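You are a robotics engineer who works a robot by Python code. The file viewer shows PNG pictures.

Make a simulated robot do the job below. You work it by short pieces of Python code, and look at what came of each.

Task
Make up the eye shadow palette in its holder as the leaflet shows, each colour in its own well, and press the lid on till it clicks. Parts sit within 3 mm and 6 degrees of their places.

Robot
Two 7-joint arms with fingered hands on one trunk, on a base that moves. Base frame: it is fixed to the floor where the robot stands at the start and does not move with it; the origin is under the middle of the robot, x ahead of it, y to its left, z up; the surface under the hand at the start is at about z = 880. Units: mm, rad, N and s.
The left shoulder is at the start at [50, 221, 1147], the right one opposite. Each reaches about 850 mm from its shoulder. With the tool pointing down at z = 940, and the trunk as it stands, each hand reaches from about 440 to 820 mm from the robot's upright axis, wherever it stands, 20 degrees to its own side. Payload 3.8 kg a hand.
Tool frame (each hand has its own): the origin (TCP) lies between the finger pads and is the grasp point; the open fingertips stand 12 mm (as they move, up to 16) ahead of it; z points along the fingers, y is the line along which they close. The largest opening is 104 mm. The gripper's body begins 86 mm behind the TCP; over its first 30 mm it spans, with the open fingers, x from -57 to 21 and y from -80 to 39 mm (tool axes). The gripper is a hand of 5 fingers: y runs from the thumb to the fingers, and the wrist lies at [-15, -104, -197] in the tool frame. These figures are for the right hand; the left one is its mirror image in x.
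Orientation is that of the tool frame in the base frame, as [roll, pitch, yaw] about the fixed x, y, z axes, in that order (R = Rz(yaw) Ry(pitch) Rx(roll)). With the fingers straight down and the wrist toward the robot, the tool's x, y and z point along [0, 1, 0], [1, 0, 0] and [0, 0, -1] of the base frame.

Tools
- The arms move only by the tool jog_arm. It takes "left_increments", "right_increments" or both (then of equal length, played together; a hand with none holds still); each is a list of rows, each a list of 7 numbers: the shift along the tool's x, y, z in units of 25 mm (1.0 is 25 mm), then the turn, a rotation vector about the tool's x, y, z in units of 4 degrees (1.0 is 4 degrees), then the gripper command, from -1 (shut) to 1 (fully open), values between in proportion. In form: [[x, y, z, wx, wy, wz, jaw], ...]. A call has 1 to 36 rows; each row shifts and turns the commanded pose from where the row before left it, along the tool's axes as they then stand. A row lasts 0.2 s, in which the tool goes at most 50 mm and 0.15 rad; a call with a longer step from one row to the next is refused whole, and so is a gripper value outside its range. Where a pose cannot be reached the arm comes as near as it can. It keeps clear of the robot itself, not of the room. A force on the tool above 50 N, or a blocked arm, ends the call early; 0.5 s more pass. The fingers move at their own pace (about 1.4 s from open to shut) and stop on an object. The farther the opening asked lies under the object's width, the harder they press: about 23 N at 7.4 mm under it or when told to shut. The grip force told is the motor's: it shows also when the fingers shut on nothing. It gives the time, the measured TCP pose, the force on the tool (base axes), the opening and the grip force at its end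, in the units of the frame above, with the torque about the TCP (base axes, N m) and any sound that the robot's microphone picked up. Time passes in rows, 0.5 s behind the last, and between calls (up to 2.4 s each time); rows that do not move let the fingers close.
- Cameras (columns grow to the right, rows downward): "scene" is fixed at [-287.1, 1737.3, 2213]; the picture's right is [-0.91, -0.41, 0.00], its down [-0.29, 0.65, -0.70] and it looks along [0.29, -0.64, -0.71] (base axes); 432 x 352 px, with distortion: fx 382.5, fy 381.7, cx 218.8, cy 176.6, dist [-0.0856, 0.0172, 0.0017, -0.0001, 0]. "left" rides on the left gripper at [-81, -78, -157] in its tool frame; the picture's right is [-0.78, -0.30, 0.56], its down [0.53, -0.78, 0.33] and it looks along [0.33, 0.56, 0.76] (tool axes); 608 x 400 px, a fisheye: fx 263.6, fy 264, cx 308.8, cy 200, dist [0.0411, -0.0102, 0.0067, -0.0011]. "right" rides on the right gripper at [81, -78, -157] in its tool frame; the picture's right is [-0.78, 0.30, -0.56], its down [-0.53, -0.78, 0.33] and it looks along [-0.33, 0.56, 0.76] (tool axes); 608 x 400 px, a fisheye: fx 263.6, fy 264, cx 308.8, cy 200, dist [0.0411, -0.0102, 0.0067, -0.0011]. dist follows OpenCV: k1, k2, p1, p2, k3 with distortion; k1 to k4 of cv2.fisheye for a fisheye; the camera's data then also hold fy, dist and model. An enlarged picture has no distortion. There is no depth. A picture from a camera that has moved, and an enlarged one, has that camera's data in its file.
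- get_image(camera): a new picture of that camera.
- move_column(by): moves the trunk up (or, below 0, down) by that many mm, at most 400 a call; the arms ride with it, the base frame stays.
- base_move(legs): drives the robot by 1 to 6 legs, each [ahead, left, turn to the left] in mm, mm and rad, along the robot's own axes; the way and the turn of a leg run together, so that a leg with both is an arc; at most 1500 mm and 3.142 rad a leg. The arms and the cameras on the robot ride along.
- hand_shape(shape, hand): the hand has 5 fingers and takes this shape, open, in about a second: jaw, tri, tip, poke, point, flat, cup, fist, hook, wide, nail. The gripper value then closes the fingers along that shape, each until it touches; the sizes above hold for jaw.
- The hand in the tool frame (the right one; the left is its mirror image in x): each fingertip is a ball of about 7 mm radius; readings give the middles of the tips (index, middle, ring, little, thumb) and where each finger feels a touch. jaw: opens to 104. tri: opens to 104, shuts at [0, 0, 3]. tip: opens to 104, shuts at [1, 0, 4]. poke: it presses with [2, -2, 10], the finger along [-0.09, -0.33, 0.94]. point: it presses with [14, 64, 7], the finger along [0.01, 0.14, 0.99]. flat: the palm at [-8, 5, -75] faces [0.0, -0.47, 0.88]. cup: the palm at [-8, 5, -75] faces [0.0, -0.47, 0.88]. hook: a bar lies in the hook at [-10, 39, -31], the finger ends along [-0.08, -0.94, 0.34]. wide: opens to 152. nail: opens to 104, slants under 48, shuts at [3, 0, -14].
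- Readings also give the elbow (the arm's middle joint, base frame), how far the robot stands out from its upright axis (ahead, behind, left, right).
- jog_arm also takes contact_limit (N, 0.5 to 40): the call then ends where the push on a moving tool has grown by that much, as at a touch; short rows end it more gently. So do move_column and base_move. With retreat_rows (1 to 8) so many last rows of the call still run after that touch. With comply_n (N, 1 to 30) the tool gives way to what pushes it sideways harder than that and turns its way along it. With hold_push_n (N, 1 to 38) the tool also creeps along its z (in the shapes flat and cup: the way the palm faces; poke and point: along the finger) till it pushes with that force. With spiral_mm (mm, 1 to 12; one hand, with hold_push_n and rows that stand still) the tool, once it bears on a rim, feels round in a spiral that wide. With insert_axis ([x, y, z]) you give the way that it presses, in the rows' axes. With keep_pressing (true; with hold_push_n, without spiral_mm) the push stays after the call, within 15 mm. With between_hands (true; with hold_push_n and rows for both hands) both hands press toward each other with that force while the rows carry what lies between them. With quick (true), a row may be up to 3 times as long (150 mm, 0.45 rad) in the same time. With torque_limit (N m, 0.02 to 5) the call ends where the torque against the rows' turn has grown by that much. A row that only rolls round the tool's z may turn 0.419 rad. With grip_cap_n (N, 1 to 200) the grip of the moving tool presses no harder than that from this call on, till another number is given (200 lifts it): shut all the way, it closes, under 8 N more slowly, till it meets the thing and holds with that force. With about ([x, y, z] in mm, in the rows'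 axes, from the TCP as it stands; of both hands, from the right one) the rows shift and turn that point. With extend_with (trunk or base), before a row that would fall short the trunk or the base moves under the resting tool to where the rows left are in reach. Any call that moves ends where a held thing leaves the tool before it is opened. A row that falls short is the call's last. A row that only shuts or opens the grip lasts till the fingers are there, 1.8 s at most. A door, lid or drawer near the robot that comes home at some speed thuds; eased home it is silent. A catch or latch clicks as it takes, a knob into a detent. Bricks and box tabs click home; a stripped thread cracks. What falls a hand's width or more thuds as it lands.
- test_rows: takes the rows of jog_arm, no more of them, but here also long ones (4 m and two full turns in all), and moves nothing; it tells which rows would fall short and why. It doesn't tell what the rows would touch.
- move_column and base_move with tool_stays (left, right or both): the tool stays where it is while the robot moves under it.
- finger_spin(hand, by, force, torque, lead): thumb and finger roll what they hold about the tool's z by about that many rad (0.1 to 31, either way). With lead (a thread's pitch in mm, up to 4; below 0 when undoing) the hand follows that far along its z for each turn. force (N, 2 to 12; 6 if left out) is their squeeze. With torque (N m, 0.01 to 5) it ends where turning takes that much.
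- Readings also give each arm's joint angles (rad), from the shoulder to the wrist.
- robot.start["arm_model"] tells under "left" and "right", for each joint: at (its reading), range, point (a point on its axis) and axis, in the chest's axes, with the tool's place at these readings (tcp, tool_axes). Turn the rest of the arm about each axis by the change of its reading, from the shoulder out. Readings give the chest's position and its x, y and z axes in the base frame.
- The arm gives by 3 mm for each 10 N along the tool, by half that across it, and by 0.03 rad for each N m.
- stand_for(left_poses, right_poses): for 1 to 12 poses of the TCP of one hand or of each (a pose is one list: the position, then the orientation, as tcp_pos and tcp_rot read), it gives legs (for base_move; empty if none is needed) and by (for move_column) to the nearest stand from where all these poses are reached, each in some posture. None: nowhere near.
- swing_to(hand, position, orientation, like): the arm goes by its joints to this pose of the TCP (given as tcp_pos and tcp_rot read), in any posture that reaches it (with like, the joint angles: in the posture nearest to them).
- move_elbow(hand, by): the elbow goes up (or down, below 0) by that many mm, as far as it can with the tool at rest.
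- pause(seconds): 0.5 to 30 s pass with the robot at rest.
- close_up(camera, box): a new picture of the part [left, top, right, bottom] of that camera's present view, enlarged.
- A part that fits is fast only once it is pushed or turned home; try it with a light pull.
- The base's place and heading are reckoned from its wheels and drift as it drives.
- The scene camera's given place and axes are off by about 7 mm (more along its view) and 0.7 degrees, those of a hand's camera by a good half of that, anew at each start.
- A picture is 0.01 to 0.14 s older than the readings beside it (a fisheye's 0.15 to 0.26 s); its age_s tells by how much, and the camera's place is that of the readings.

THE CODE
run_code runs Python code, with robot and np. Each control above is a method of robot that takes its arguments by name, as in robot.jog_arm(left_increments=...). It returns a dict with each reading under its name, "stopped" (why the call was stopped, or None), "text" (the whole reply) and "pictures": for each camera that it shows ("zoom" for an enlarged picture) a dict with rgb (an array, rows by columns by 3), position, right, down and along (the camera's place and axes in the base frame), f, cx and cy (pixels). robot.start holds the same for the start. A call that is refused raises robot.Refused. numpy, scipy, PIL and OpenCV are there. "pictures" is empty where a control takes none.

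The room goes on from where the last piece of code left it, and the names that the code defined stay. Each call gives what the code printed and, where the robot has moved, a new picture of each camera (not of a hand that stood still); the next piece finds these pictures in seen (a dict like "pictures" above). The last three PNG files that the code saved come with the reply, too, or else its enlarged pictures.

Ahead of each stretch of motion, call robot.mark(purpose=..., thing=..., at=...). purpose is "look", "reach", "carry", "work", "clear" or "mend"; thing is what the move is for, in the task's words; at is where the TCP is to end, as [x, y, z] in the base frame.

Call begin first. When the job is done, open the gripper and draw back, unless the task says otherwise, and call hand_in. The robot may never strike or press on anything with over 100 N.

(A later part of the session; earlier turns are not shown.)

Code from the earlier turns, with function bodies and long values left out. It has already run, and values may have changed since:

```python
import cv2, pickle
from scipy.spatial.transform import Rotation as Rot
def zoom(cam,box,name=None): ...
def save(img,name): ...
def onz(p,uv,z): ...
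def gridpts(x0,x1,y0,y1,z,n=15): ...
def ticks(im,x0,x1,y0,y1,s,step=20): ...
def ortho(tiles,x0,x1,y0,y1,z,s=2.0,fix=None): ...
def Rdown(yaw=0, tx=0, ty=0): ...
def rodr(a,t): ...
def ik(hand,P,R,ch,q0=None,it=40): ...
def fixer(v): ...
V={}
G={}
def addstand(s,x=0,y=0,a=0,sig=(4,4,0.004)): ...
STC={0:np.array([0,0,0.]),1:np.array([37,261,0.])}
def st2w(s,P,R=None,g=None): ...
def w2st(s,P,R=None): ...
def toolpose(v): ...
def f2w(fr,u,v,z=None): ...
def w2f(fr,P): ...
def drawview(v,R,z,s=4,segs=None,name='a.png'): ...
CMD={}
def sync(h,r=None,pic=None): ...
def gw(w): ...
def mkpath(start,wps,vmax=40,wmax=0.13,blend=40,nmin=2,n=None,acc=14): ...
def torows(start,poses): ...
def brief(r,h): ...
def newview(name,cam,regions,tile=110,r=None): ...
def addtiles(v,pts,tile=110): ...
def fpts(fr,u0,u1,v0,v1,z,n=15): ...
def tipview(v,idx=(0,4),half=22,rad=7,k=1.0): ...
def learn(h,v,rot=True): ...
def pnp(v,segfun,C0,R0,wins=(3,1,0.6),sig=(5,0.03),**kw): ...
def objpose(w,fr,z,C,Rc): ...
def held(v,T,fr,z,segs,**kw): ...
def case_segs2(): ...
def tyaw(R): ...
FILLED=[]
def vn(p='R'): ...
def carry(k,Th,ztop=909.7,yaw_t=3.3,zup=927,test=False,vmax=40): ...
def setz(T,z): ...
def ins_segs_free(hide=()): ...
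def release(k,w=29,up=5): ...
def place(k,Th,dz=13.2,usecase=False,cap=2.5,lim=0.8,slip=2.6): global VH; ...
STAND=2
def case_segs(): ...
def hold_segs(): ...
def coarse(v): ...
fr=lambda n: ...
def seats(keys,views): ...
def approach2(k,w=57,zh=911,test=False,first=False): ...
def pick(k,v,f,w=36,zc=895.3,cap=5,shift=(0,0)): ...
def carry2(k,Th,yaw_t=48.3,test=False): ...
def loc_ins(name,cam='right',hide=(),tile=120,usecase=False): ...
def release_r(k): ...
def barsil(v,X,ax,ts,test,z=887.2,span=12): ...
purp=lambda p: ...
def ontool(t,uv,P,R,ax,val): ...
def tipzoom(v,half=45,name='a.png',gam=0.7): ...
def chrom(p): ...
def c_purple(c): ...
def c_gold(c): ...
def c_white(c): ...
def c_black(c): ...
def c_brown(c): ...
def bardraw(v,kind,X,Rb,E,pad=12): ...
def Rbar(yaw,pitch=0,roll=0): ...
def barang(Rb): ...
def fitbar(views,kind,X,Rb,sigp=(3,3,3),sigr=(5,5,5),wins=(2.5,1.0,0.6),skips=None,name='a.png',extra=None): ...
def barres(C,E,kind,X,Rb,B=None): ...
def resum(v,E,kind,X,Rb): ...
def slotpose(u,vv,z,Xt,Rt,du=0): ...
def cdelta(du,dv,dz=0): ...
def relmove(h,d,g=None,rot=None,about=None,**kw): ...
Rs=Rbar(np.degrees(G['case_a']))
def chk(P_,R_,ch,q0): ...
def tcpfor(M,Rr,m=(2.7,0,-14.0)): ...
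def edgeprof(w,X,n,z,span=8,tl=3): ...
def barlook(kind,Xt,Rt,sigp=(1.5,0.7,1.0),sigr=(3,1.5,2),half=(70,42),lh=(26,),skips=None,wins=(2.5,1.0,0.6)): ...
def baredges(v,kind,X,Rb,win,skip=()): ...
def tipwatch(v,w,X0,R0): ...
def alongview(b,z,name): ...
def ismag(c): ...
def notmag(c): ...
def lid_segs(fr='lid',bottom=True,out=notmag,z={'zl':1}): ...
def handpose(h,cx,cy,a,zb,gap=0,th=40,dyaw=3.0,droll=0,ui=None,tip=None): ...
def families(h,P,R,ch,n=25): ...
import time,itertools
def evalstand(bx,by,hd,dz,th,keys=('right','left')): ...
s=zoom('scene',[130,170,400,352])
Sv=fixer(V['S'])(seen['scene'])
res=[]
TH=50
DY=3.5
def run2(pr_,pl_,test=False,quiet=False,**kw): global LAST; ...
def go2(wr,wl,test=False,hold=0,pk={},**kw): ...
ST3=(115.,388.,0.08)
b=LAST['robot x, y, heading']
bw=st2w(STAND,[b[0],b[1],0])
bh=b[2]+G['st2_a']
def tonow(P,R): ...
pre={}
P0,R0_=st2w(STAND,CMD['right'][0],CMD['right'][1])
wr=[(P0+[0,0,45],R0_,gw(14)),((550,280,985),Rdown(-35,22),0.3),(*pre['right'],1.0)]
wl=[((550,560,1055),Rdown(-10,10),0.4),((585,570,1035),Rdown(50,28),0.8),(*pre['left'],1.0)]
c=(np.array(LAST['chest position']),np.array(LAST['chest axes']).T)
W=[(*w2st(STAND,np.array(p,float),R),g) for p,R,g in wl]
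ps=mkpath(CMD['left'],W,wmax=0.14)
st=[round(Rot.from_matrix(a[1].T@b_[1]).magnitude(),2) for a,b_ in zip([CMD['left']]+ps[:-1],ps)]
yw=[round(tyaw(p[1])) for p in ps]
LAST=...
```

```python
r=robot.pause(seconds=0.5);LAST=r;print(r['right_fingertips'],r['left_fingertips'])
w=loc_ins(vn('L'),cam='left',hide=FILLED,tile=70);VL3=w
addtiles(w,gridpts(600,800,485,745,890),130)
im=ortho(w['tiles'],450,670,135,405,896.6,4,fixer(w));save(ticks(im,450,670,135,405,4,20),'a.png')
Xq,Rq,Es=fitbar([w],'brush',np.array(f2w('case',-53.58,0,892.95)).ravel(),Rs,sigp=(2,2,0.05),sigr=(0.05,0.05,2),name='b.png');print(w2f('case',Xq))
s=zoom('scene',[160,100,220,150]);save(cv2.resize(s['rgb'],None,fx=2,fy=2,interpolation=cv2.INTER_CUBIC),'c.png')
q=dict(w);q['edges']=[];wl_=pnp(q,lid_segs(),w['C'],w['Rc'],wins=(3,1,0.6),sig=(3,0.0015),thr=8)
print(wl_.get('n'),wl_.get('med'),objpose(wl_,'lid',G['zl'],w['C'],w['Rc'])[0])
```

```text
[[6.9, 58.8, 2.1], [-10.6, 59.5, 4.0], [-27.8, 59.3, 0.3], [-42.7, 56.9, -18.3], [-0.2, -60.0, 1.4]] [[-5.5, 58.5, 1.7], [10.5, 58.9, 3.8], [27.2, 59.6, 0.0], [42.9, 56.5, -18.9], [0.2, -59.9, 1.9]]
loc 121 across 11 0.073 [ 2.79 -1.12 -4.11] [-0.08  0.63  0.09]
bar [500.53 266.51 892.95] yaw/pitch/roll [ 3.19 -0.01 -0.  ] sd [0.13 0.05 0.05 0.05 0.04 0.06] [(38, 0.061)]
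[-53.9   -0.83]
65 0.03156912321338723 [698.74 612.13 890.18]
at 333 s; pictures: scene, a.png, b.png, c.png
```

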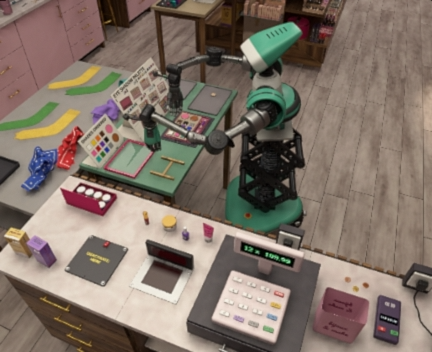

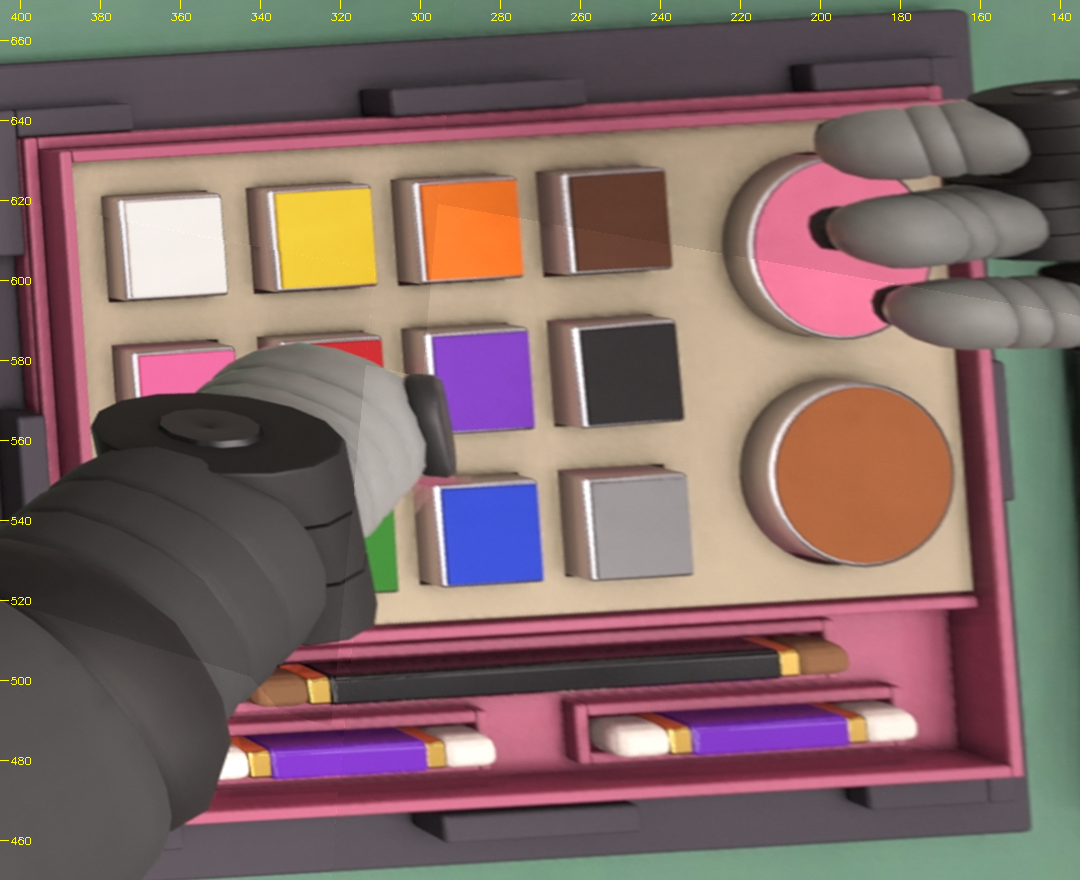

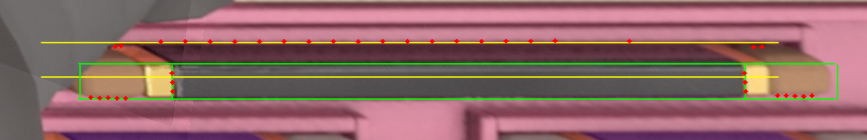

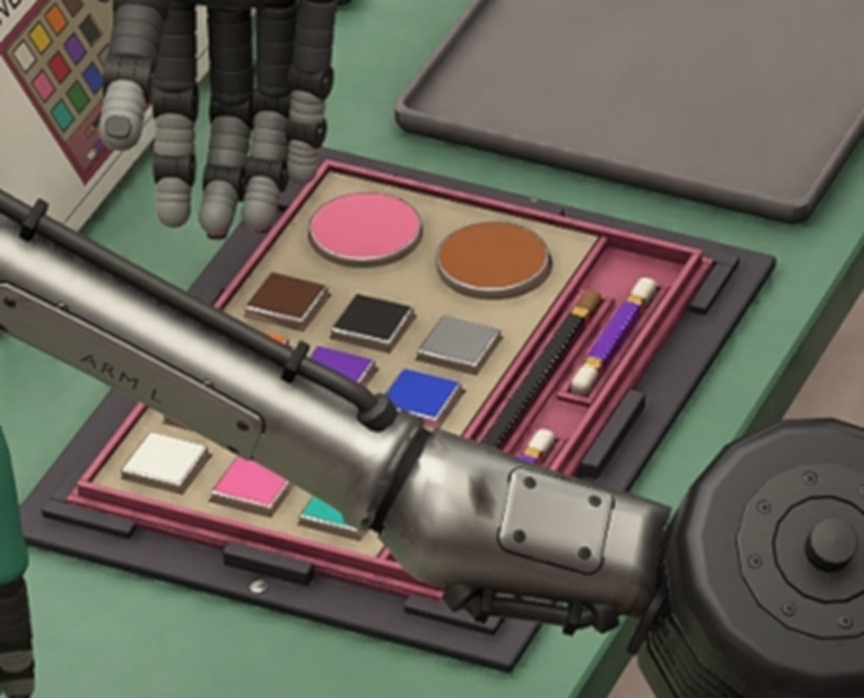

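```python
b=LAST['robot x, y, heading'];tgt=w2st(STAND,[ST3[0],ST3[1],0]);dth=ST3[2]-G['st2_a']-b[2]
d=rodr([0,0,1],-b[2])[:2,:2]@(tgt[:2]-np.array(b[:2]))
Vm=np.array([[np.sin(dth),-(1-np.cos(dth))],[1-np.cos(dth),np.sin(dth)]])/dth
t=np.linalg.solve(Vm,d);print(d,t,dth)
robot.mark(purpose='reach',thing='lid',at=[648,504,1011])
r=robot.base_move(legs=[[float(t[0]),float(t[1]),float(dth)]]);print(r['stopped'],r['robot x, y, heading'])
r=robot.pause(seconds=0.5);LAST=r
b3=r['robot x, y, heading'];print(b3)
for h in ('right','left'): sync(h,r);brief(r,h)
print(STC)
```

```text
[ 83.61 301.44] [ 43.05 310.77] -0.265835191496108
None [115.5, 379.3, 0.089]
[115.5, 378.9, 0.089]
right t 335.9 stopped: None | tcp [647.0, 504.6, 1009.9] [-2.266, -0.004, 0.003] cmd [ 647.   504.6 1009.9] F [-0.1, 0.0, 0.6] w 101.4 grip 0.1
   tips [6.9, 58.8, 2.1] [-0.2, -60.0, 1.4] q [1.71, 0.291, -1.374, 1.368, 1.62, -1.553, 2.737] elbow [477.2, 132.6, 1156.4] chest [126.7, 384.5, 1154.5]
    {'left_mean force': [-0.27, 0.3, 0.09], 'right_mean force': [-0.24, 0.2, -0.24]}
left t 335.9 stopped: None | tcp [679.3, 722.7, 1009.9] [-2.27, 0.0, -3.018] cmd [ 679.3  722.7 1009.9] F [-0.8, 0.0, -0.6] w 101.2 grip 0.1
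   tips [-5.5, 58.5, 1.7] [0.2, -59.9, 1.9] q [1.412, 0.785, -0.815, 1.171, 1.367, -1.899, 1.904] elbow [347.1, 815.7, 1102.9] chest [126.7, 384.5, 1154.5]
    {'left_mean force': [-0.27, 0.3, 0.09], 'right_mean force': [-0.24, 0.2, -0.24]}
{0: array([0., 0., 0.]), 1: array([ 37., 261.,   0.]), 2: array([140.,  74.,   0.])}
at 336 s; pictures: scene, right, left
```

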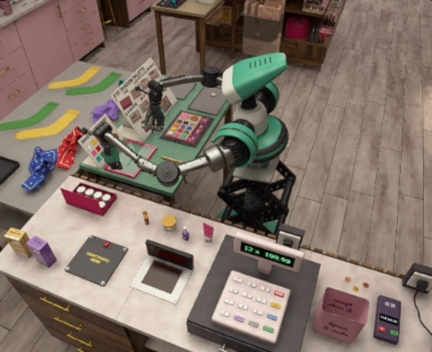

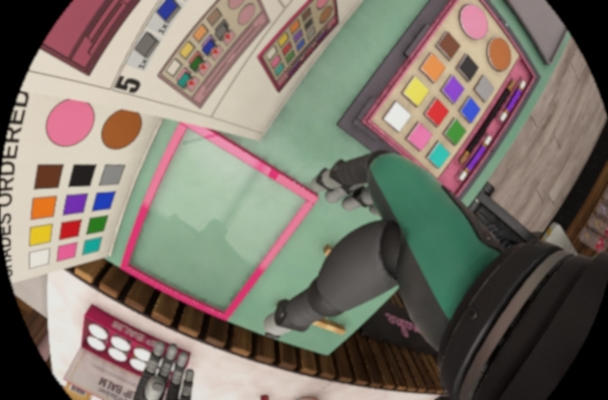

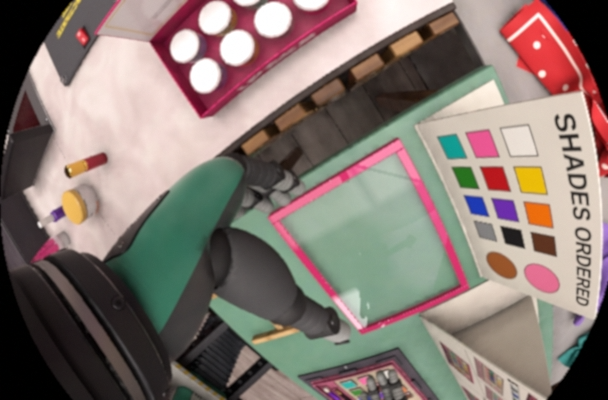

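```python
STC[3]=np.array([115.,379.,0.]);addstand(3,-1.7,2.1,G['st2_a']);STAND=3
def lidpts(fr='lid',z=None):
    z=G['zl']-5 if z is None else z;t=np.linspace(-1,1,25)
    return np.vstack([f2w(fr,s*84+0*t,t*118,z) for s in(1,-1)]+[f2w(fr,t*88,s*114+0*t,z) for s in(1,-1)])
views={}
for h in ('right','left'):
    v=newview(vn(h[0].upper()),h,[lidpts(),fpts('case',-110,110,-140,140,892,25)],tile=100)
    w=pnp(v,lid_segs(),v['C'],v['Rc'],wins=(8,4,2,1,0.6),sig=(6,0.003),thr=8)
    print(h,'lid only',w.get('n'),w.get('med'),w['C']-v['C'],np.degrees(Rot.from_matrix(w['Rc']@v['Rc'].T).as_rotvec()))
    S=lid_segs()+ins_segs_free(FILLED)+case_segs2()
    w=pnp(v,S,w['C'],w['Rc'],wins=(2.5,1,0.6),sig=(6,0.003),thr=8)
    print(h,'all',w.get('n'),sum(e[0]=='lid' for e in w['edges']),w.get('med'),w['C']-v['C'],np.degrees(Rot.from_matrix(w['Rc']@v['Rc'].T).as_rotvec()))
    Pp,Rp=toolpose(v);v['C'],v['Rc'],v['edges']=w['C'],w['Rc'],w['edges'];P,R=toolpose(v);print('  tool',P,'vs reading',P-Pp);views[h]=v
    drawview(v,(440,820,130,760),G['zl'],1.7,segs=lid_segs(),name=h+'.png')
save(np.vstack([tipview(views[h],idx=(0,4)) for h in views]),'tips.png')
```

```text
right lid only 48 0.019433551770305257 [ 0.3  -2.16  0.17] [-0.14 -0.08  0.03]
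right all 243 49 0.08573178916702773 [ 0.65 -1.97  0.14] [-0.16 -0.04  0.07]
  tool [ 647.22  503.14 1009.78] vs reading [ 0.68 -2.53 -0.12]
left lid only 66 0.048459381638274124 [ 2.75 -2.71 -0.32] [ 0.19  0.21 -0.13]
left all 176 57 0.09605603288263338 [ 1.65 -2.25 -0.22] [ 0.11  0.03 -0.1 ]
  tool [ 680.76  721.98 1010.04] vs reading [ 1.44 -1.84 -0.34]
at 336 s; pictures: right.png, left.png, tips.png
```

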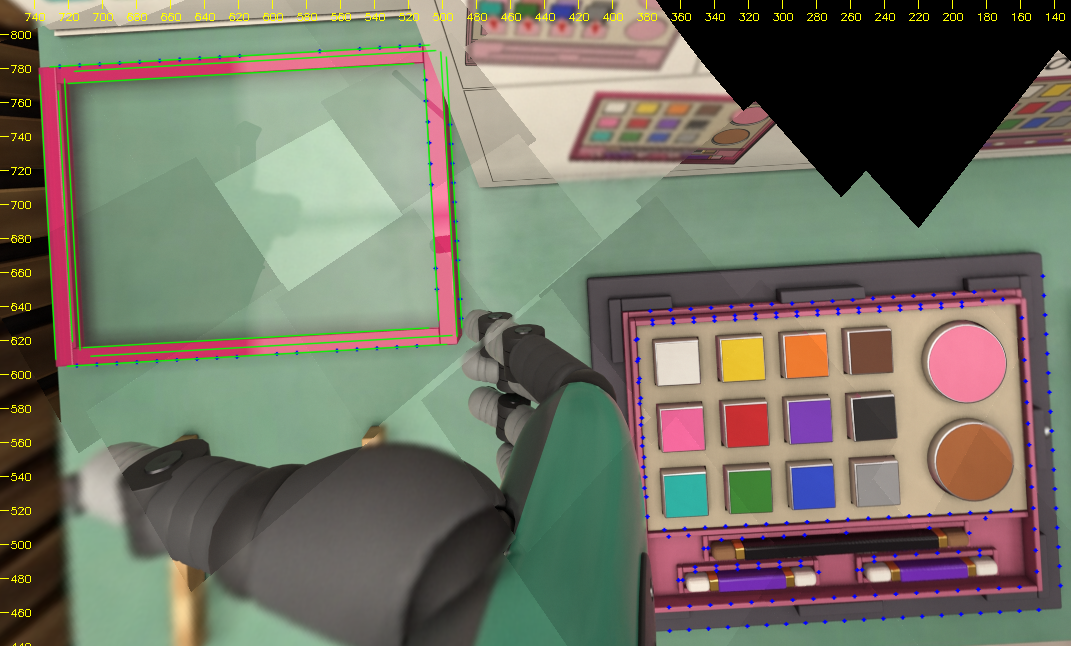

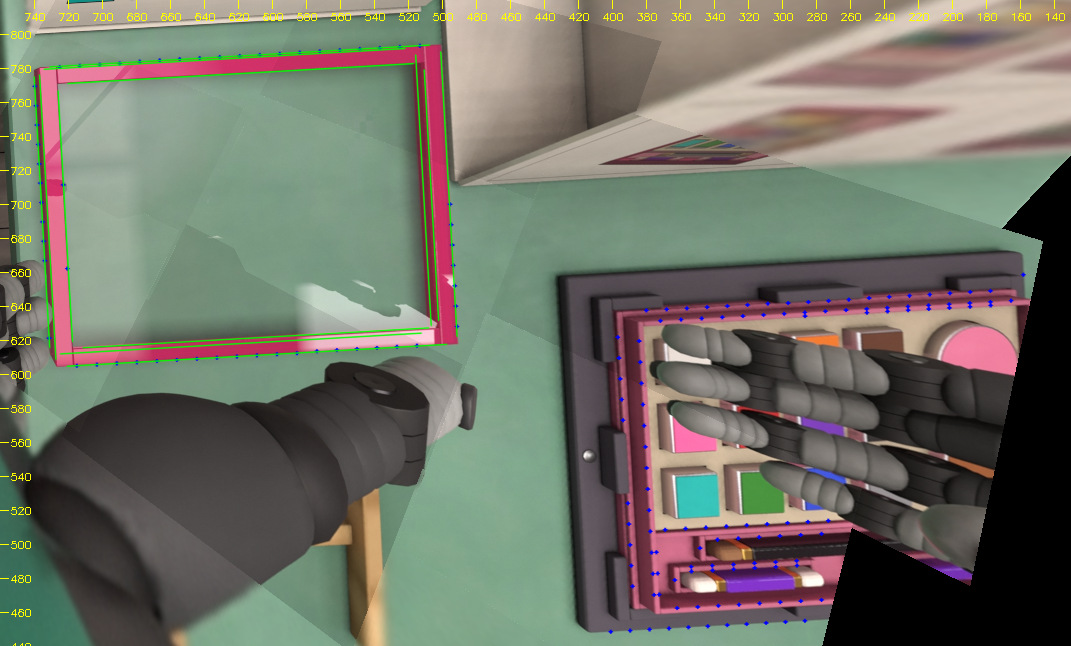

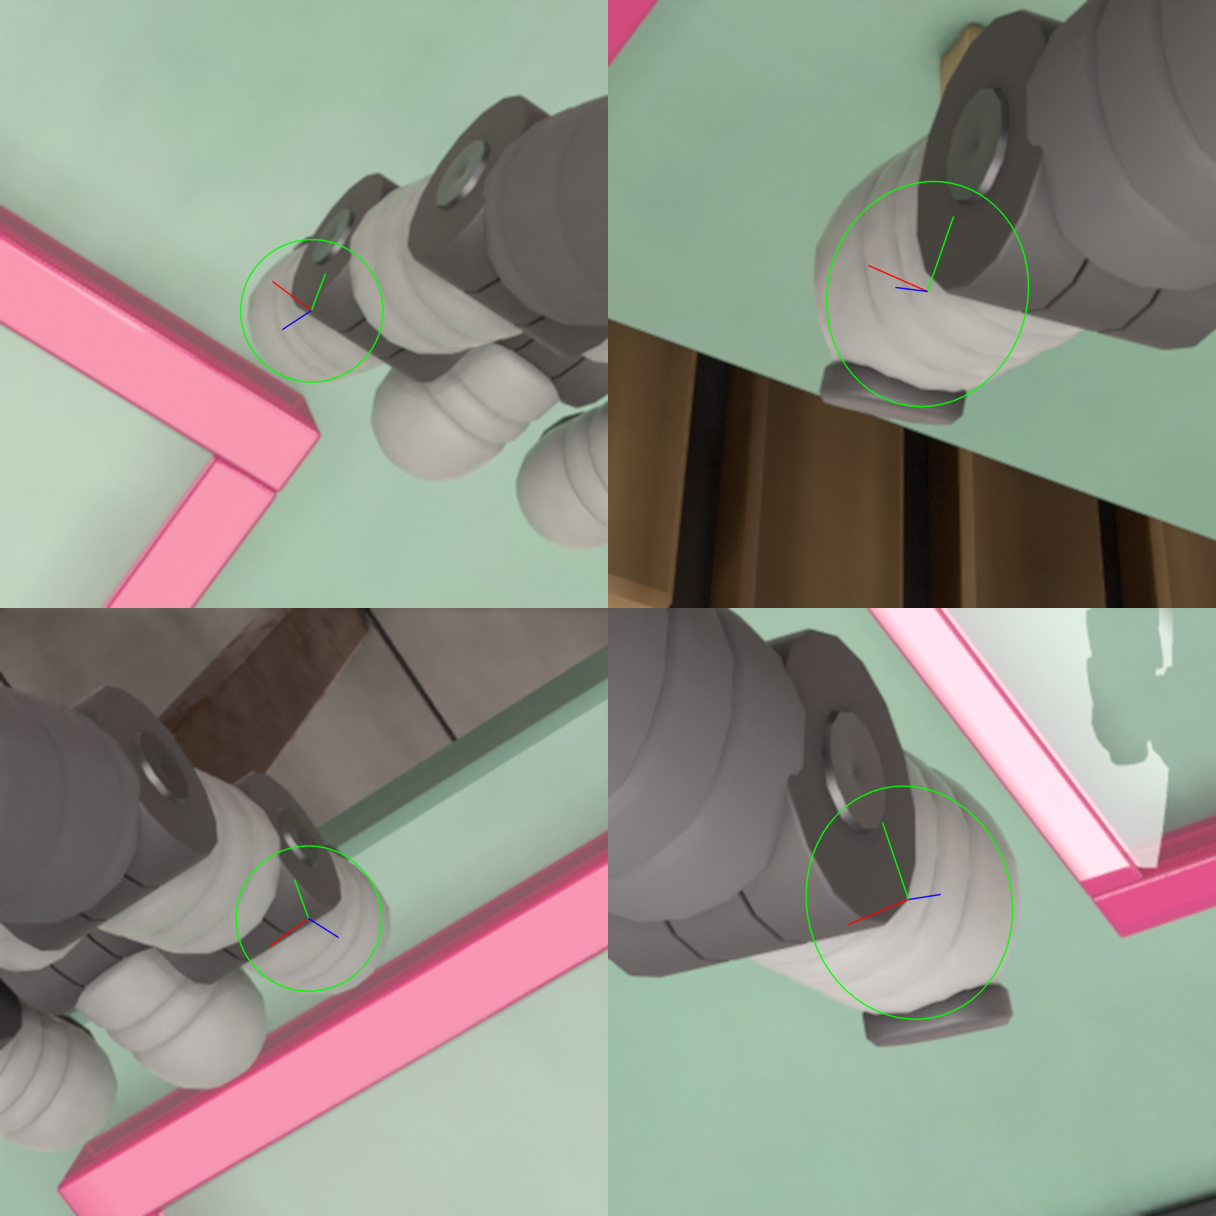

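```python
G['st3_x']+=1.0;G['st3_y']-=2.2
TIP={'right':[6.9,58.8,2.1],'left':[-5.5,58.5,1.7]}
TIPS={h:np.array(LAST[h+'_fingertips']) for h in TIP}
UI={'right':-9.,'left':33.}
def hp(h,cx,cy,zb,gap=0,a=None): return handpose(h,cx,cy,G['lid_a'] if a is None else a,zb,gap=gap,th=TH,dyaw=DY,tip=TIP[h])
for h in TIP:
    P,R=hp(h,G['lid_x'],G['lid_y'],879.5);T=P+TIPS[h]@R.T;print(h,P,np.c_[w2f('lid',T),T[:,2]].round(1).tolist())
lx,ly,cx,cy=G['lid_x'],G['lid_y'],G['case_x'],G['case_y']
seq=[(lx-4,ly,905,9),(lx,ly,880,6),(lx,ly,880,-3),(lx,ly,920,-3),(610,600,922,-3),(556,420,922,-3),(cx,cy,915,-3),(cx,cy,890,-3),(cx-12,cy-12,885,-3),(cx,cy,905,-20)]
W={h:[(*hp(h,*s),1.0) for s in seq] for h in TIP}
go2(W['right'],W['left'],test=True,pk=dict(vmax=45,acc=45,blend=5))
c=(np.array(LAST['chest position']),np.array(LAST['chest axes']).T)
for h in TIP:
    q=LAST[h+'_joint angles']
    for P,R,g in W[h][1::2]:
        q,e,mg,el=ik(h,*w2st(STAND,np.array(P,float),R),c,q);print(h,q,round(e,1),round(mg.min(),2),el)
```

```text
right [690.75 525.01 935.89] [[-9.0, -125.1, 889.5], [-26.4, -123.0, 887.7], [-43.7, -124.7, 890.3], [-59.4, -136.5, 904.1], [-11.5, -49.0, 981.0]]
left [723.91 704.3  935.41] [[33.0, 125.1, 889.5], [17.1, 122.8, 887.8], [0.2, 125.1, 889.8], [-16.2, 136.6, 904.3], [32.0, 48.6, 980.1]]
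16 every row is in reach
left fingertips at the last pose, as now bent (base frame): [[582.0, 379.0, 915.0], [566.0, 376.0, 913.0], [549.0, 377.0, 915.0], [532.0, 388.0, 929.0], [585.0, 302.0, 1005.0]]
right fingertips at the last pose, as now bent (base frame): [[552.0, 165.0, 916.0], [535.0, 167.0, 915.0], [518.0, 164.0, 917.0], [503.0, 151.0, 931.0], [546.0, 242.0, 1007.0]]
right [ 1.62  0.17 -1.44  1.1   1.56 -1.44  2.58] 0.0 0.42 [ 477.96  174.02 1127.2 ]
right [ 1.69  0.13 -1.42  1.06  1.6  -1.5   2.59] 0.0 0.41 [ 478.38  184.24 1147.42]
right [ 1.76  0.99 -1.51  2.11  1.72 -1.43  2.77] 0.0 0.23 [ 388.42  -44.   1159.94]
right [ 1.69  1.43 -1.54  2.13  1.74 -1.42  2.35] 0.0 0.38 [ 279.32 -110.4  1149.14]
right [ 1.72  1.39 -1.52  2.15  1.76 -1.45  2.41] 0.0 0.37 [ 290.35 -106.42 1151.58]
left [ 1.57  0.71 -1.3   0.92  1.6  -1.6   1.8 ] 0.0 0.41 [ 369.81  796.75 1123.65]
left [ 1.77  0.71 -1.56  0.93  1.8  -1.57  1.83] 0.0 0.43 [ 370.64  797.   1162.69]
left [ 1.8   0.88 -1.58  1.89  1.76 -1.42  2.61] 0.0 0.4 [ 334.45  832.68 1167.88]
left [ 2.15  0.36 -2.05  1.76  2.03 -1.    2.79] 0.0 0.21 [ 398.97  710.52 1258.07]
left [ 2.33  0.22 -2.21  1.72  2.29 -0.89  2.69] 0.1 0.32 [ 387.72  671.64 1303.64]
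at 336 s; pictures: scene
```

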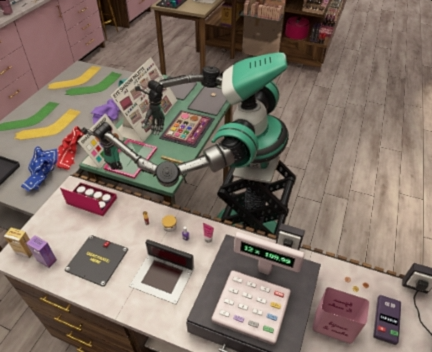

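```python
robot.mark(purpose='reach',thing='lid',at=[691,520,937])
W={h:[(*hp(h,*s),1.0) for s in [(lx-6,ly,912,11),(lx-1,ly,884.5,7)]] for h in TIP}
r=go2(W['right'],W['left'],hold=2,pk=dict(vmax=26,acc=8))
def lidlook(tile=100,case=False,wins=(4,2,1,0.6)):
    out={}
    for h in ('right','left'):
        v=newview(vn(h[0].upper()),h,[lidpts()]+([fpts('case',-110,110,-140,140,892,25)] if case else []),tile=tile)
        S=lid_segs()+((ins_segs_free(FILLED)+case_segs2()) if case else [])
        w=pnp(v,lid_segs(),v['C'],v['Rc'],wins=wins[:2],sig=(3,0.002),thr=8)
        w=pnp(v,S,w['C'],w['Rc'],wins=wins[2:],sig=(2,0.002),thr=8)
        Pp,Rp=toolpose(v);v['C'],v['Rc'],v['edges']=w['C'],w['Rc'],w['edges'];P,R=toolpose(v);T=P+v['tips']@R.T
        print(h,w.get('n'),round(w.get('med',9),3),'tool',P,'vs reading',P-Pp,np.degrees(Rot.from_matrix(R@Rp.T).as_rotvec()));print('   tips',np.c_[w2f('lid',T),T[:,2]][:3].round(1).tolist());out[h]=v
    return out
vs=lidlook()
save(np.hstack([np.clip((zoom(h,[240,140,380,280] if h=='right' else [228,140,368,280])['rgb']/255.)**0.8*255,0,255).astype(np.uint8) for h in ('left','right')]),'a.png')
for h in vs: learn(h,vs[h],rot=False)
```

```text
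right t 337.7 stopped: None | tcp [690.2, 519.1, 942.2] [-2.27, 0.0, -0.004] cmd [690.55 519.37 940.89] F [0.9, 0.0, 0.3] w 101.4 grip 0.1
   tips [6.9, 58.8, 2.1] [-0.2, -60.0, 1.4] q [1.614, 0.166, -1.415, 1.105, 1.543, -1.459, 2.585] elbow [478.3, 175.6, 1128.4] chest [126.7, 384.2, 1154.5]
    {'left_mean force': [0.0, -0.33, 0.06], 'right_mean force': [-0.03, -0.05, 0.07], "left joints allow a turn about the tool's z of": [2.618, -0.349], "right joints allow a turn about the tool's z of": [0.698, -3.84]}
left t 337.7 stopped: None | tcp [723.7, 712.9, 940.9] [-2.27, 0.001, -3.019] cmd [722.48 712.7  940.41] F [-0.7, -0.8, 0.9] w 101.2 grip 0.1
   tips [-5.5, 58.5, 1.7] [0.2, -59.9, 1.9] q [1.395, 0.63, -0.867, 0.911, 1.269, -1.752, 1.778] elbow [373.7, 780.4, 1089.2] chest [126.7, 384.2, 1154.5]
    {'left_mean force': [0.0, -0.33, 0.06], 'right_mean force': [-0.03, -0.05, 0.07], "left joints allow a turn about the tool's z of": [2.618, -0.349], "right joints allow a turn about the tool's z of": [0.698, -3.84]}
right 36 0.035 tool [691.49 518.28 940.68] vs reading [ 0.74  0.63 -0.74] [-0.1   0.06  0.21]
   tips [[-8.7, -132.0, 894.4], [-26.1, -129.9, 892.6], [-43.4, -131.6, 895.2]]
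left 51 0.026 tool [723.44 712.86 940.18] vs reading [-0.94  1.14 -0.46] [ 0.03  0.13 -0.03]
   tips [[32.9, 133.8, 894.3], [17.0, 131.4, 892.7], [0.2, 133.7, 894.6]]
right cmd-actual [-1.34 -0.26  0.21] [0. 0. 0.]
left cmd-actual [-0.94 -1.57  0.23] [0. 0. 0.]
at 338 s; pictures: scene, right, left, a.png
```

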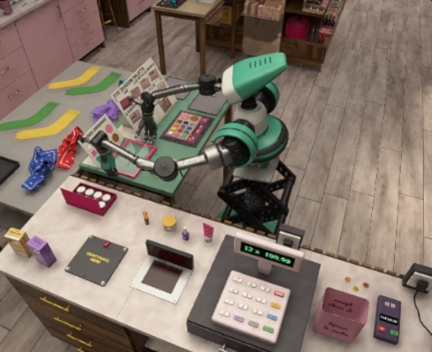

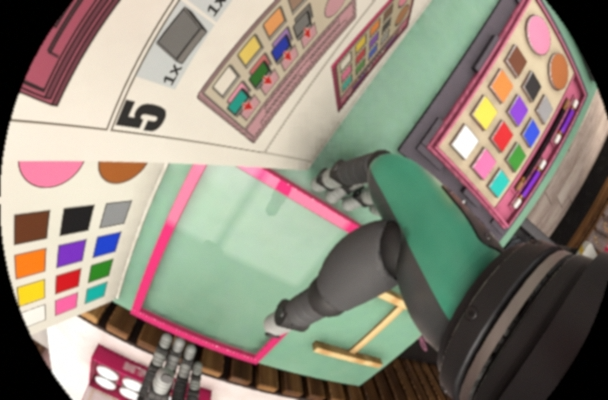

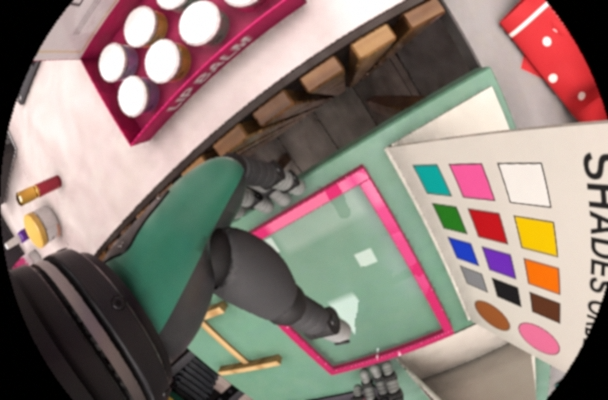

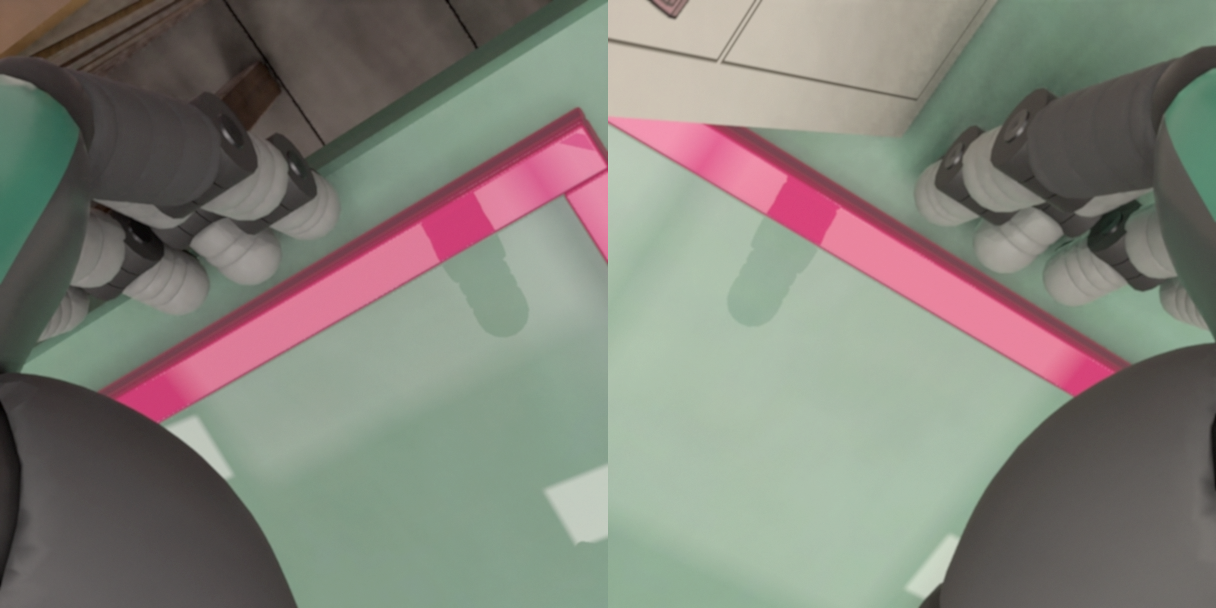

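```python
def rel2(dr,dl,mid=None,**kw):
    W={}
    for h,d,m in (('right',dr,mid and mid[0]),('left',dl,mid and mid[1])):
        P,R=st2w(STAND,CMD[h][0],CMD[h][1]);W[h]=([(P+m,R,CMD[h][2])] if m is not None else [])+[(P+d,R,CMD[h][2])]
    return go2(W['right'],W['left'],**kw)
r=rel2(cdelta(0,4.6,-4.3),cdelta(0,-6.1,-4.3),mid=(cdelta(0,2,-4),cdelta(0,-3,-4)),pk=dict(n=3,blend=1),contact_limit=4)
def about_mid():
    return [float(x) for x in CMD['right'][1].T@((CMD['left'][0]-CMD['right'][0])/2)]
still=lambda h,n:[[CMD[h][0],CMD[h][1],CMD[h][2]]]*n
if not r['stopped']:
    robot.mark(purpose='reach',thing='lid',at=[691,527,936])
    r=run2(still('right',6),still('left',6),between_hands=True,hold_push_n=12,about=about_mid())
    print(r['text'][-400:])
print(r['right_fingertips'],r['left_fingertips'])
```

```text
right t 338.7 stopped: None | tcp [689.9, 521.8, 937.0] [-2.269, 0.001, 0.001] cmd [690.27 523.96 936.59] F [0.3, 0.7, 0.2] w 101.4 grip 0.0
   tips [6.9, 58.8, 2.1] [-0.2, -60.0, 1.4] q [1.607, 0.152, -1.419, 1.091, 1.538, -1.452, 2.583] elbow [478.8, 176.8, 1125.1] chest [126.8, 384.3, 1154.5]
    {"left joints allow a turn about the tool's z of": [2.618, -0.349], "right joints allow a turn about the tool's z of": [0.698, -3.84]}
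left t 338.7 stopped: None | tcp [723.6, 706.3, 936.7] [-2.27, 0.0, -3.018] cmd [722.85 706.61 936.11] F [-0.4, 0.8, -0.7] w 101.2 grip 0.1
   tips [-5.5, 58.5, 1.7] [0.2, -59.9, 1.9] q [1.382, 0.627, -0.866, 0.923, 1.267, -1.745, 1.792] elbow [372.0, 781.4, 1086.0] chest [126.8, 384.3, 1154.5]
    {"left joints allow a turn about the tool's z of": [2.618, -0.349], "right joints allow a turn about the tool's z of": [0.698, -3.84]}
right t 340.4 stopped: None | tcp [692.8, 527.6, 936.1] [-2.292, 0.005, -0.005] cmd [690.27 523.96 936.59] F [-3.7, -11.3, 0.3] w 96.6 grip 0.0
   tips [6.9, 58.8, 2.1] [-0.3, -58.7, 1.9] q [1.616, 0.106, -1.422, 1.03, 1.534, -1.473, 2.573] elbow [476.7, 191.6, 1128.4] chest [126.6, 384.1, 1154.5]
    {'left_mean force': [1.75, 7.71, 1.05], 'left_touch': [[-6.0, 55.4, 6.1], [10.6, 57.0, 7.2], [28.7, 56.7, 3.8], None, None], 'right_mean force': [-1.45, -7.81, 1.44], 'right_touch': [[6.1, 56.3, 6.0], [-11.3, 59.1, 7.0], [-27.3, 56.9, 3.9], None, None], "left joints allow a turn about the tool's z of": [2.618, -0.349], "right joints allow a turn about the tool's z of": [0.524, -3.665]}
left t 340.4 stopped: None | tcp [721.1, 702.3, 936.7] [-2.294, 0.007, -3.019] cmd [722.85 706.61 936.11] F [2.0, 11.8, -0.2] w 97.3 grip 0.1
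   tips [-6.3, 60.0, 1.8] [0.2, -59.9, 1.9] q [1.37, 0.637, -0.867, 0.977, 1.255, -1.751, 1.827] elbow [370.5, 785.5, 1083.9] chest [126.6, 384.1, 1154.5]
    {'left_mean force': [1.75, 7.71, 1.05], 'left_touch': [[-6.0, 55.4, 6.1], [10.6, 57.0, 7.2], [28.7, 56.7, 3.8], None, None], 'right_mean force': [-1.45, -7.81, 1.44], 'right_touch': [[6.1, 56.3, 6.0], [-11.3, 59.1, 7.0], [-27.3, 56.9, 3.9], None, None], "left joints allow a turn about the tool's z of": [2.618, -0.349], "right joints allow a turn about the tool's z of": [0.524, -3.665]}
1.6, 1128.4]
left joints allow a turn about the tool's z of: [2.618, -0.349]
right joints allow a turn about the tool's z of: [0.524, -3.665]
trunk travel left (down, up): [-227.0, 229.0]
robot x, y, heading: [115.5, 378.9, 0.089]
stands out: [657.0, 386.0, 447.0, 349.0]
chest position: [126.6, 384.1, 1154.5]
chest axes: [[0.9865, 0.0873, -0.1386], [-0.0881, 0.9961, 0.0], [0.1381, 0.0122, 0.9903]]
[[6.9, 58.8, 2.1], [-10.8, 61.4, 2.8], [-27.1, 61.0, -0.2], [-42.7, 56.9, -18.3], [-0.3, -58.7, 1.9]] [[-6.3, 60.0, 1.8], [10.7, 62.5, 2.6], [27.7, 60.4, 0.4], [42.9, 56.5, -18.9], [0.2, -59.9, 1.9]]
at 340 s; pictures: scene, right, left
```

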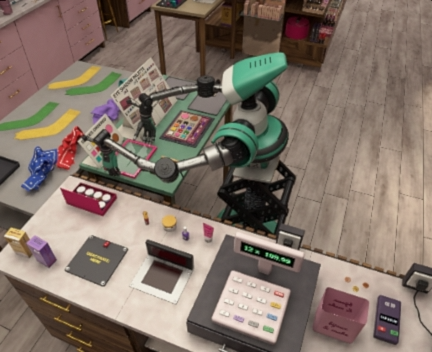

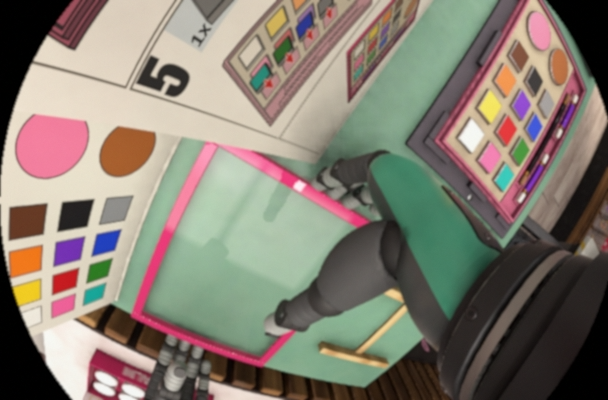

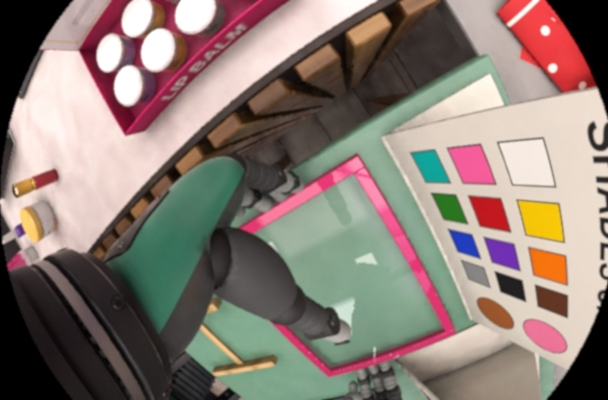

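```python
def lidmove(ds,rot=None,n=None,hold=0,squeeze=12,pk={},about=None,**kw):
    """ds: waypoints (world shifts of the lid); rot: world rotvec in deg over the move"""
    global LAST
    I=np.eye(3);Q=I if rot is None else Rot.from_rotvec(np.radians(rot)).as_matrix()
    Rw=rodr([0,0,1],-G[f'st{STAND}_a'])
    ps=mkpath([np.zeros(3),I,1.],[(Rw@np.array(d,float),Q if i==len(ds)-1 else I,1.) for i,d in enumerate(ds)],n=n,**pk);ps+=[ps[-1]]*hold
    rows={}
    for h in ('right','left'):
        R=CMD[h][1];rows[h+'_increments']=torows([np.zeros(3),R],[[p,q@R,1.0] for p,q,g in ps])
    ab=about_mid() if about is None else [float(x) for x in CMD['right'][1].T@(w2st(STAND,about)-CMD['right'][0])]
    M=CMD['right'][0]+CMD['right'][1]@np.array(ab)
    if squeeze: kw.update(between_hands=True,hold_push_n=squeeze)
    r=robot.jog_arm(**rows,about=ab,**kw);LAST=r
    for h in ('right','left'):
        CMD[h]=[M+ps[-1][0]+Q@(CMD[h][0]-M),Q@CMD[h][1],1.0];brief(r,h)
    if r['stopped']: print('STOPPED',r['stopped'])
    return r
for h in ('right','left'): CMD[h][0]=np.array(LAST[h+'_tcp_pos'],float)
T0={}
for h in ('right','left'):
    v=newview(vn(h[0].upper()),h,[]);P,R=toolpose(v);T0[h]=(R.T@(np.array([G['lid_x'],G['lid_y'],G['zl']])-P),R.T@rodr([0,0,1],G['lid_a']))
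robot.mark(purpose='carry',thing='lid',at=[546,183,950])
r=lidmove([(-1,0,12),(-12,0,38)],hold=2,pk=dict(vmax=12,acc=5))
def heldlid(T,tile=100,case=False,wins=(5,2.5,1,0.6),out=notmag):
    res={}
    for h in ('right','left'):
        v=newview(vn(h[0].upper()),h,[]);P,R=toolpose(v);Po=P+R@T[h][0];Ro=R@T[h][1]
        pts=Po+(lidpts()-[G['lid_x'],G['lid_y'],G['zl']])@(Ro@rodr([0,0,1],-G['lid_a'])).T;addtiles(v,pts,tile)
        Pl,Rl,Tn,w=held(v,T[h],'lid',G['zl'],lid_segs(out=out),wins=wins,sig=(8,0.04),thr=8)
        print(h,w.get('n'),round(w.get('med',9),3),'lid top centre',Pl,'rpy',Rot.from_matrix(Rl).as_euler('xyz',degrees=True),'slip',Tn[0]-T[h][0]);res[h]=(v,w,Pl,Rl,Tn)
    return res
HL=heldlid(T0)
```

```text
right t 343.4 stopped: None | tcp [680.5, 526.0, 972.7] [-2.29, 0.004, -0.006] cmd [680.8  527.57 974.1 ] F [-1.6, -12.7, -0.5] w 101.7 grip 0.1
   tips [6.1, 56.1, 4.3] [0.3, -59.5, 2.2] q [1.66, 0.143, -1.382, 1.119, 1.55, -1.534, 2.632] elbow [478.5, 178.4, 1141.4] chest [126.9, 384.3, 1154.5]
    {'left_mean force': [1.17, 12.8, -0.53], 'left_touch': [[-6.1, 52.0, 7.0], [11.7, 55.4, 8.6], None, None, None], 'right_mean force': [-1.32, -12.49, -0.82], 'right_touch': [[5.1, 53.4, 6.8], [-10.6, 56.0, 7.9], None, None, None], "left joints allow a turn about the tool's z of": [2.793, -0.524], "right joints allow a turn about the tool's z of": [0.698, -4.014]}
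left t 343.4 stopped: None | tcp [709.9, 706.8, 974.1] [-2.294, 0.002, -3.018] cmd [709.1  702.27 974.7 ] F [0.8, 12.7, -1.9] w 100.8 grip 0.2
   tips [-5.8, 55.1, 3.3] [0.2, -59.9, 1.9] q [1.4, 0.674, -0.836, 1.051, 1.274, -1.831, 1.871] elbow [368.1, 792.7, 1093.6] chest [126.9, 384.3, 1154.5]
    {'left_mean force': [1.17, 12.8, -0.53], 'left_touch': [[-6.1, 52.0, 7.0], [11.7, 55.4, 8.6], None, None, None], 'right_mean force': [-1.32, -12.49, -0.82], 'right_touch': [[5.1, 53.4, 6.8], [-10.6, 56.0, 7.9], None, None, None], "left joints allow a turn about the tool's z of": [2.793, -0.524], "right joints allow a turn about the tool's z of": [0.698, -4.014]}
right 39 0.021 lid top centre [686.9  613.97 932.69] rpy [ 0.46 -1.48  3.48] slip [ 0.67 -2.41  0.37]
left 51 0.034 lid top centre [687.2  614.63 933.85] rpy [ 0.06 -1.7   3.23] slip [ 0.94 -3.04  0.69]
at 343 s; pictures: scene, right, left, 1836_zoom.png, 1837_zoom.png, 1838_zoom.png
```

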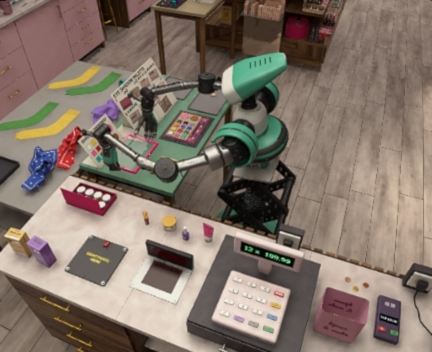

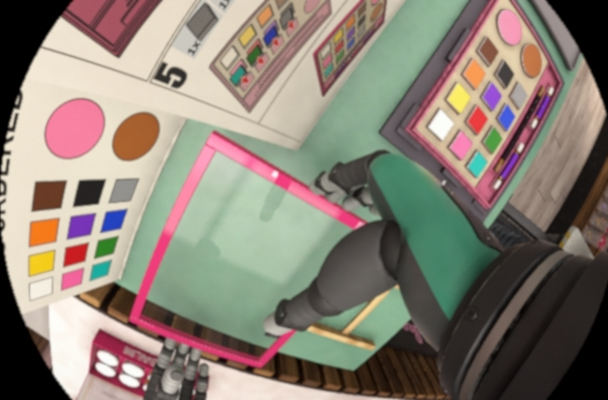

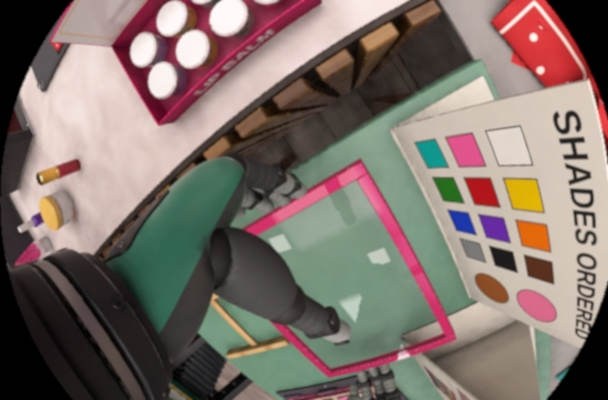

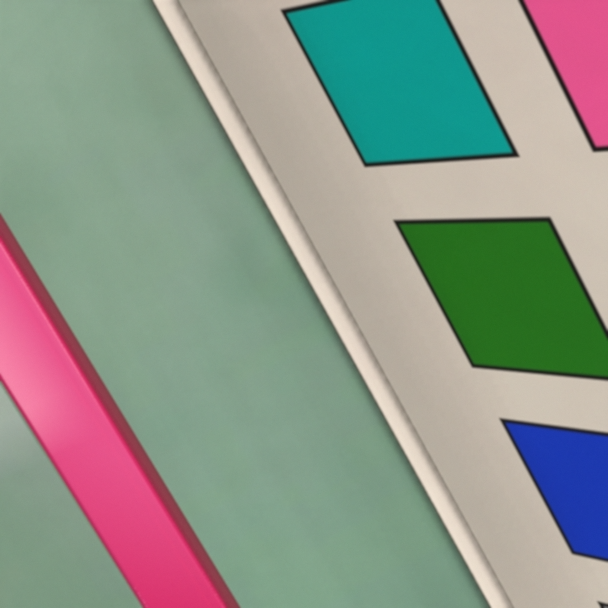

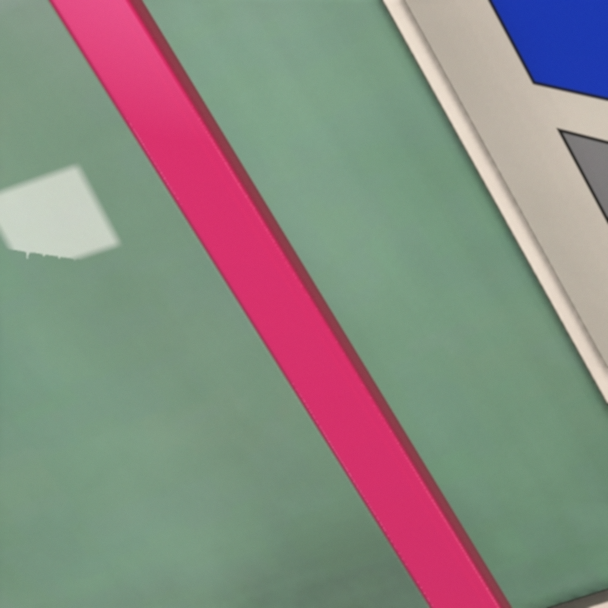

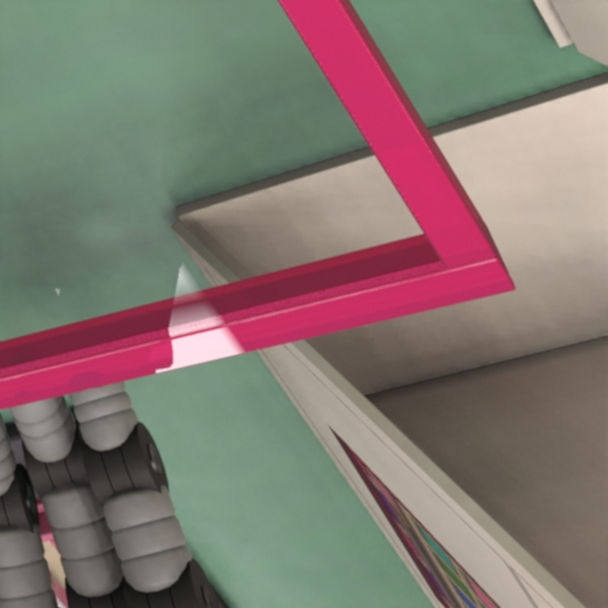

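```python
Pl=(HL['right'][2]+HL['left'][2])/2
D=np.array([G['case_x']+1.1,G['case_y'],921.5])-Pl;print(D)
r=lidmove([(-95,-4,2),(D[0]+2,-170,2),(D[0],D[1]+12,-1),D],rot=[-0.25,1.6,0],hold=3,pk=dict(vmax=24,acc=6))
T1={h:HL[h][4] for h in HL}
for h in ('right','left'): save(robot.get_image(camera=h)['pictures'][h]['rgb'],h+'.png')
```

```text
[-131.66 -343.85  -11.77]
right t 349.1 stopped: None | tcp [553.8, 213.4, 963.8] [-2.277, 0.027, -0.003] cmd [549.89 183.44 963.11] F [0.8, 0.6, 0.0] w 101.7 grip 0.0
   tips [6.1, 59.3, 2.7] [0.3, -58.8, 1.6] q [1.393, 1.299, -1.154, 2.096, 1.714, -1.557, 2.454] elbow [308.9, -96.1, 1128.6] chest [124.8, 384.2, 1154.0]
    {'left_mean force': [0.09, 3.98, 11.6], 'left_touch': [[-10.2, 64.3, 8.1], [7.9, 59.5, 11.8], None, None, None], 'right_mean force': [0.16, -0.01, 0.0], "left joints allow a turn about the tool's z of": [6.283, -0.175], "right joints allow a turn about the tool's z of": [0.873, -1.571]}
left t 349.1 stopped: None | tcp [573.2, 328.9, 965.1] [-2.282, -0.022, -3.019] cmd [578.19 358.14 962.15] F [1.8, 1.4, 10.5] w 102.7 grip 0.1
   tips [-5.8, 57.4, 3.5] [0.2, -59.9, 1.9] q [1.246, 0.218, -0.993, 1.7, 1.215, -1.852, 2.878] elbow [408.1, 665.7, 1034.1] chest [124.8, 384.2, 1154.0]
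    {'left_mean force': [0.09, 3.98, 11.6], 'left_touch': [[-10.2, 64.3, 8.1], [7.9, 59.5, 11.8], None, None, None], 'right_mean force': [0.16, -0.01, 0.0], "left joints allow a turn about the tool's z of": [6.283, -0.175], "right joints allow a turn about the tool's z of": [0.873, -1.571]}
at 349 s; pictures: scene, right, left, right.png, left.png
```

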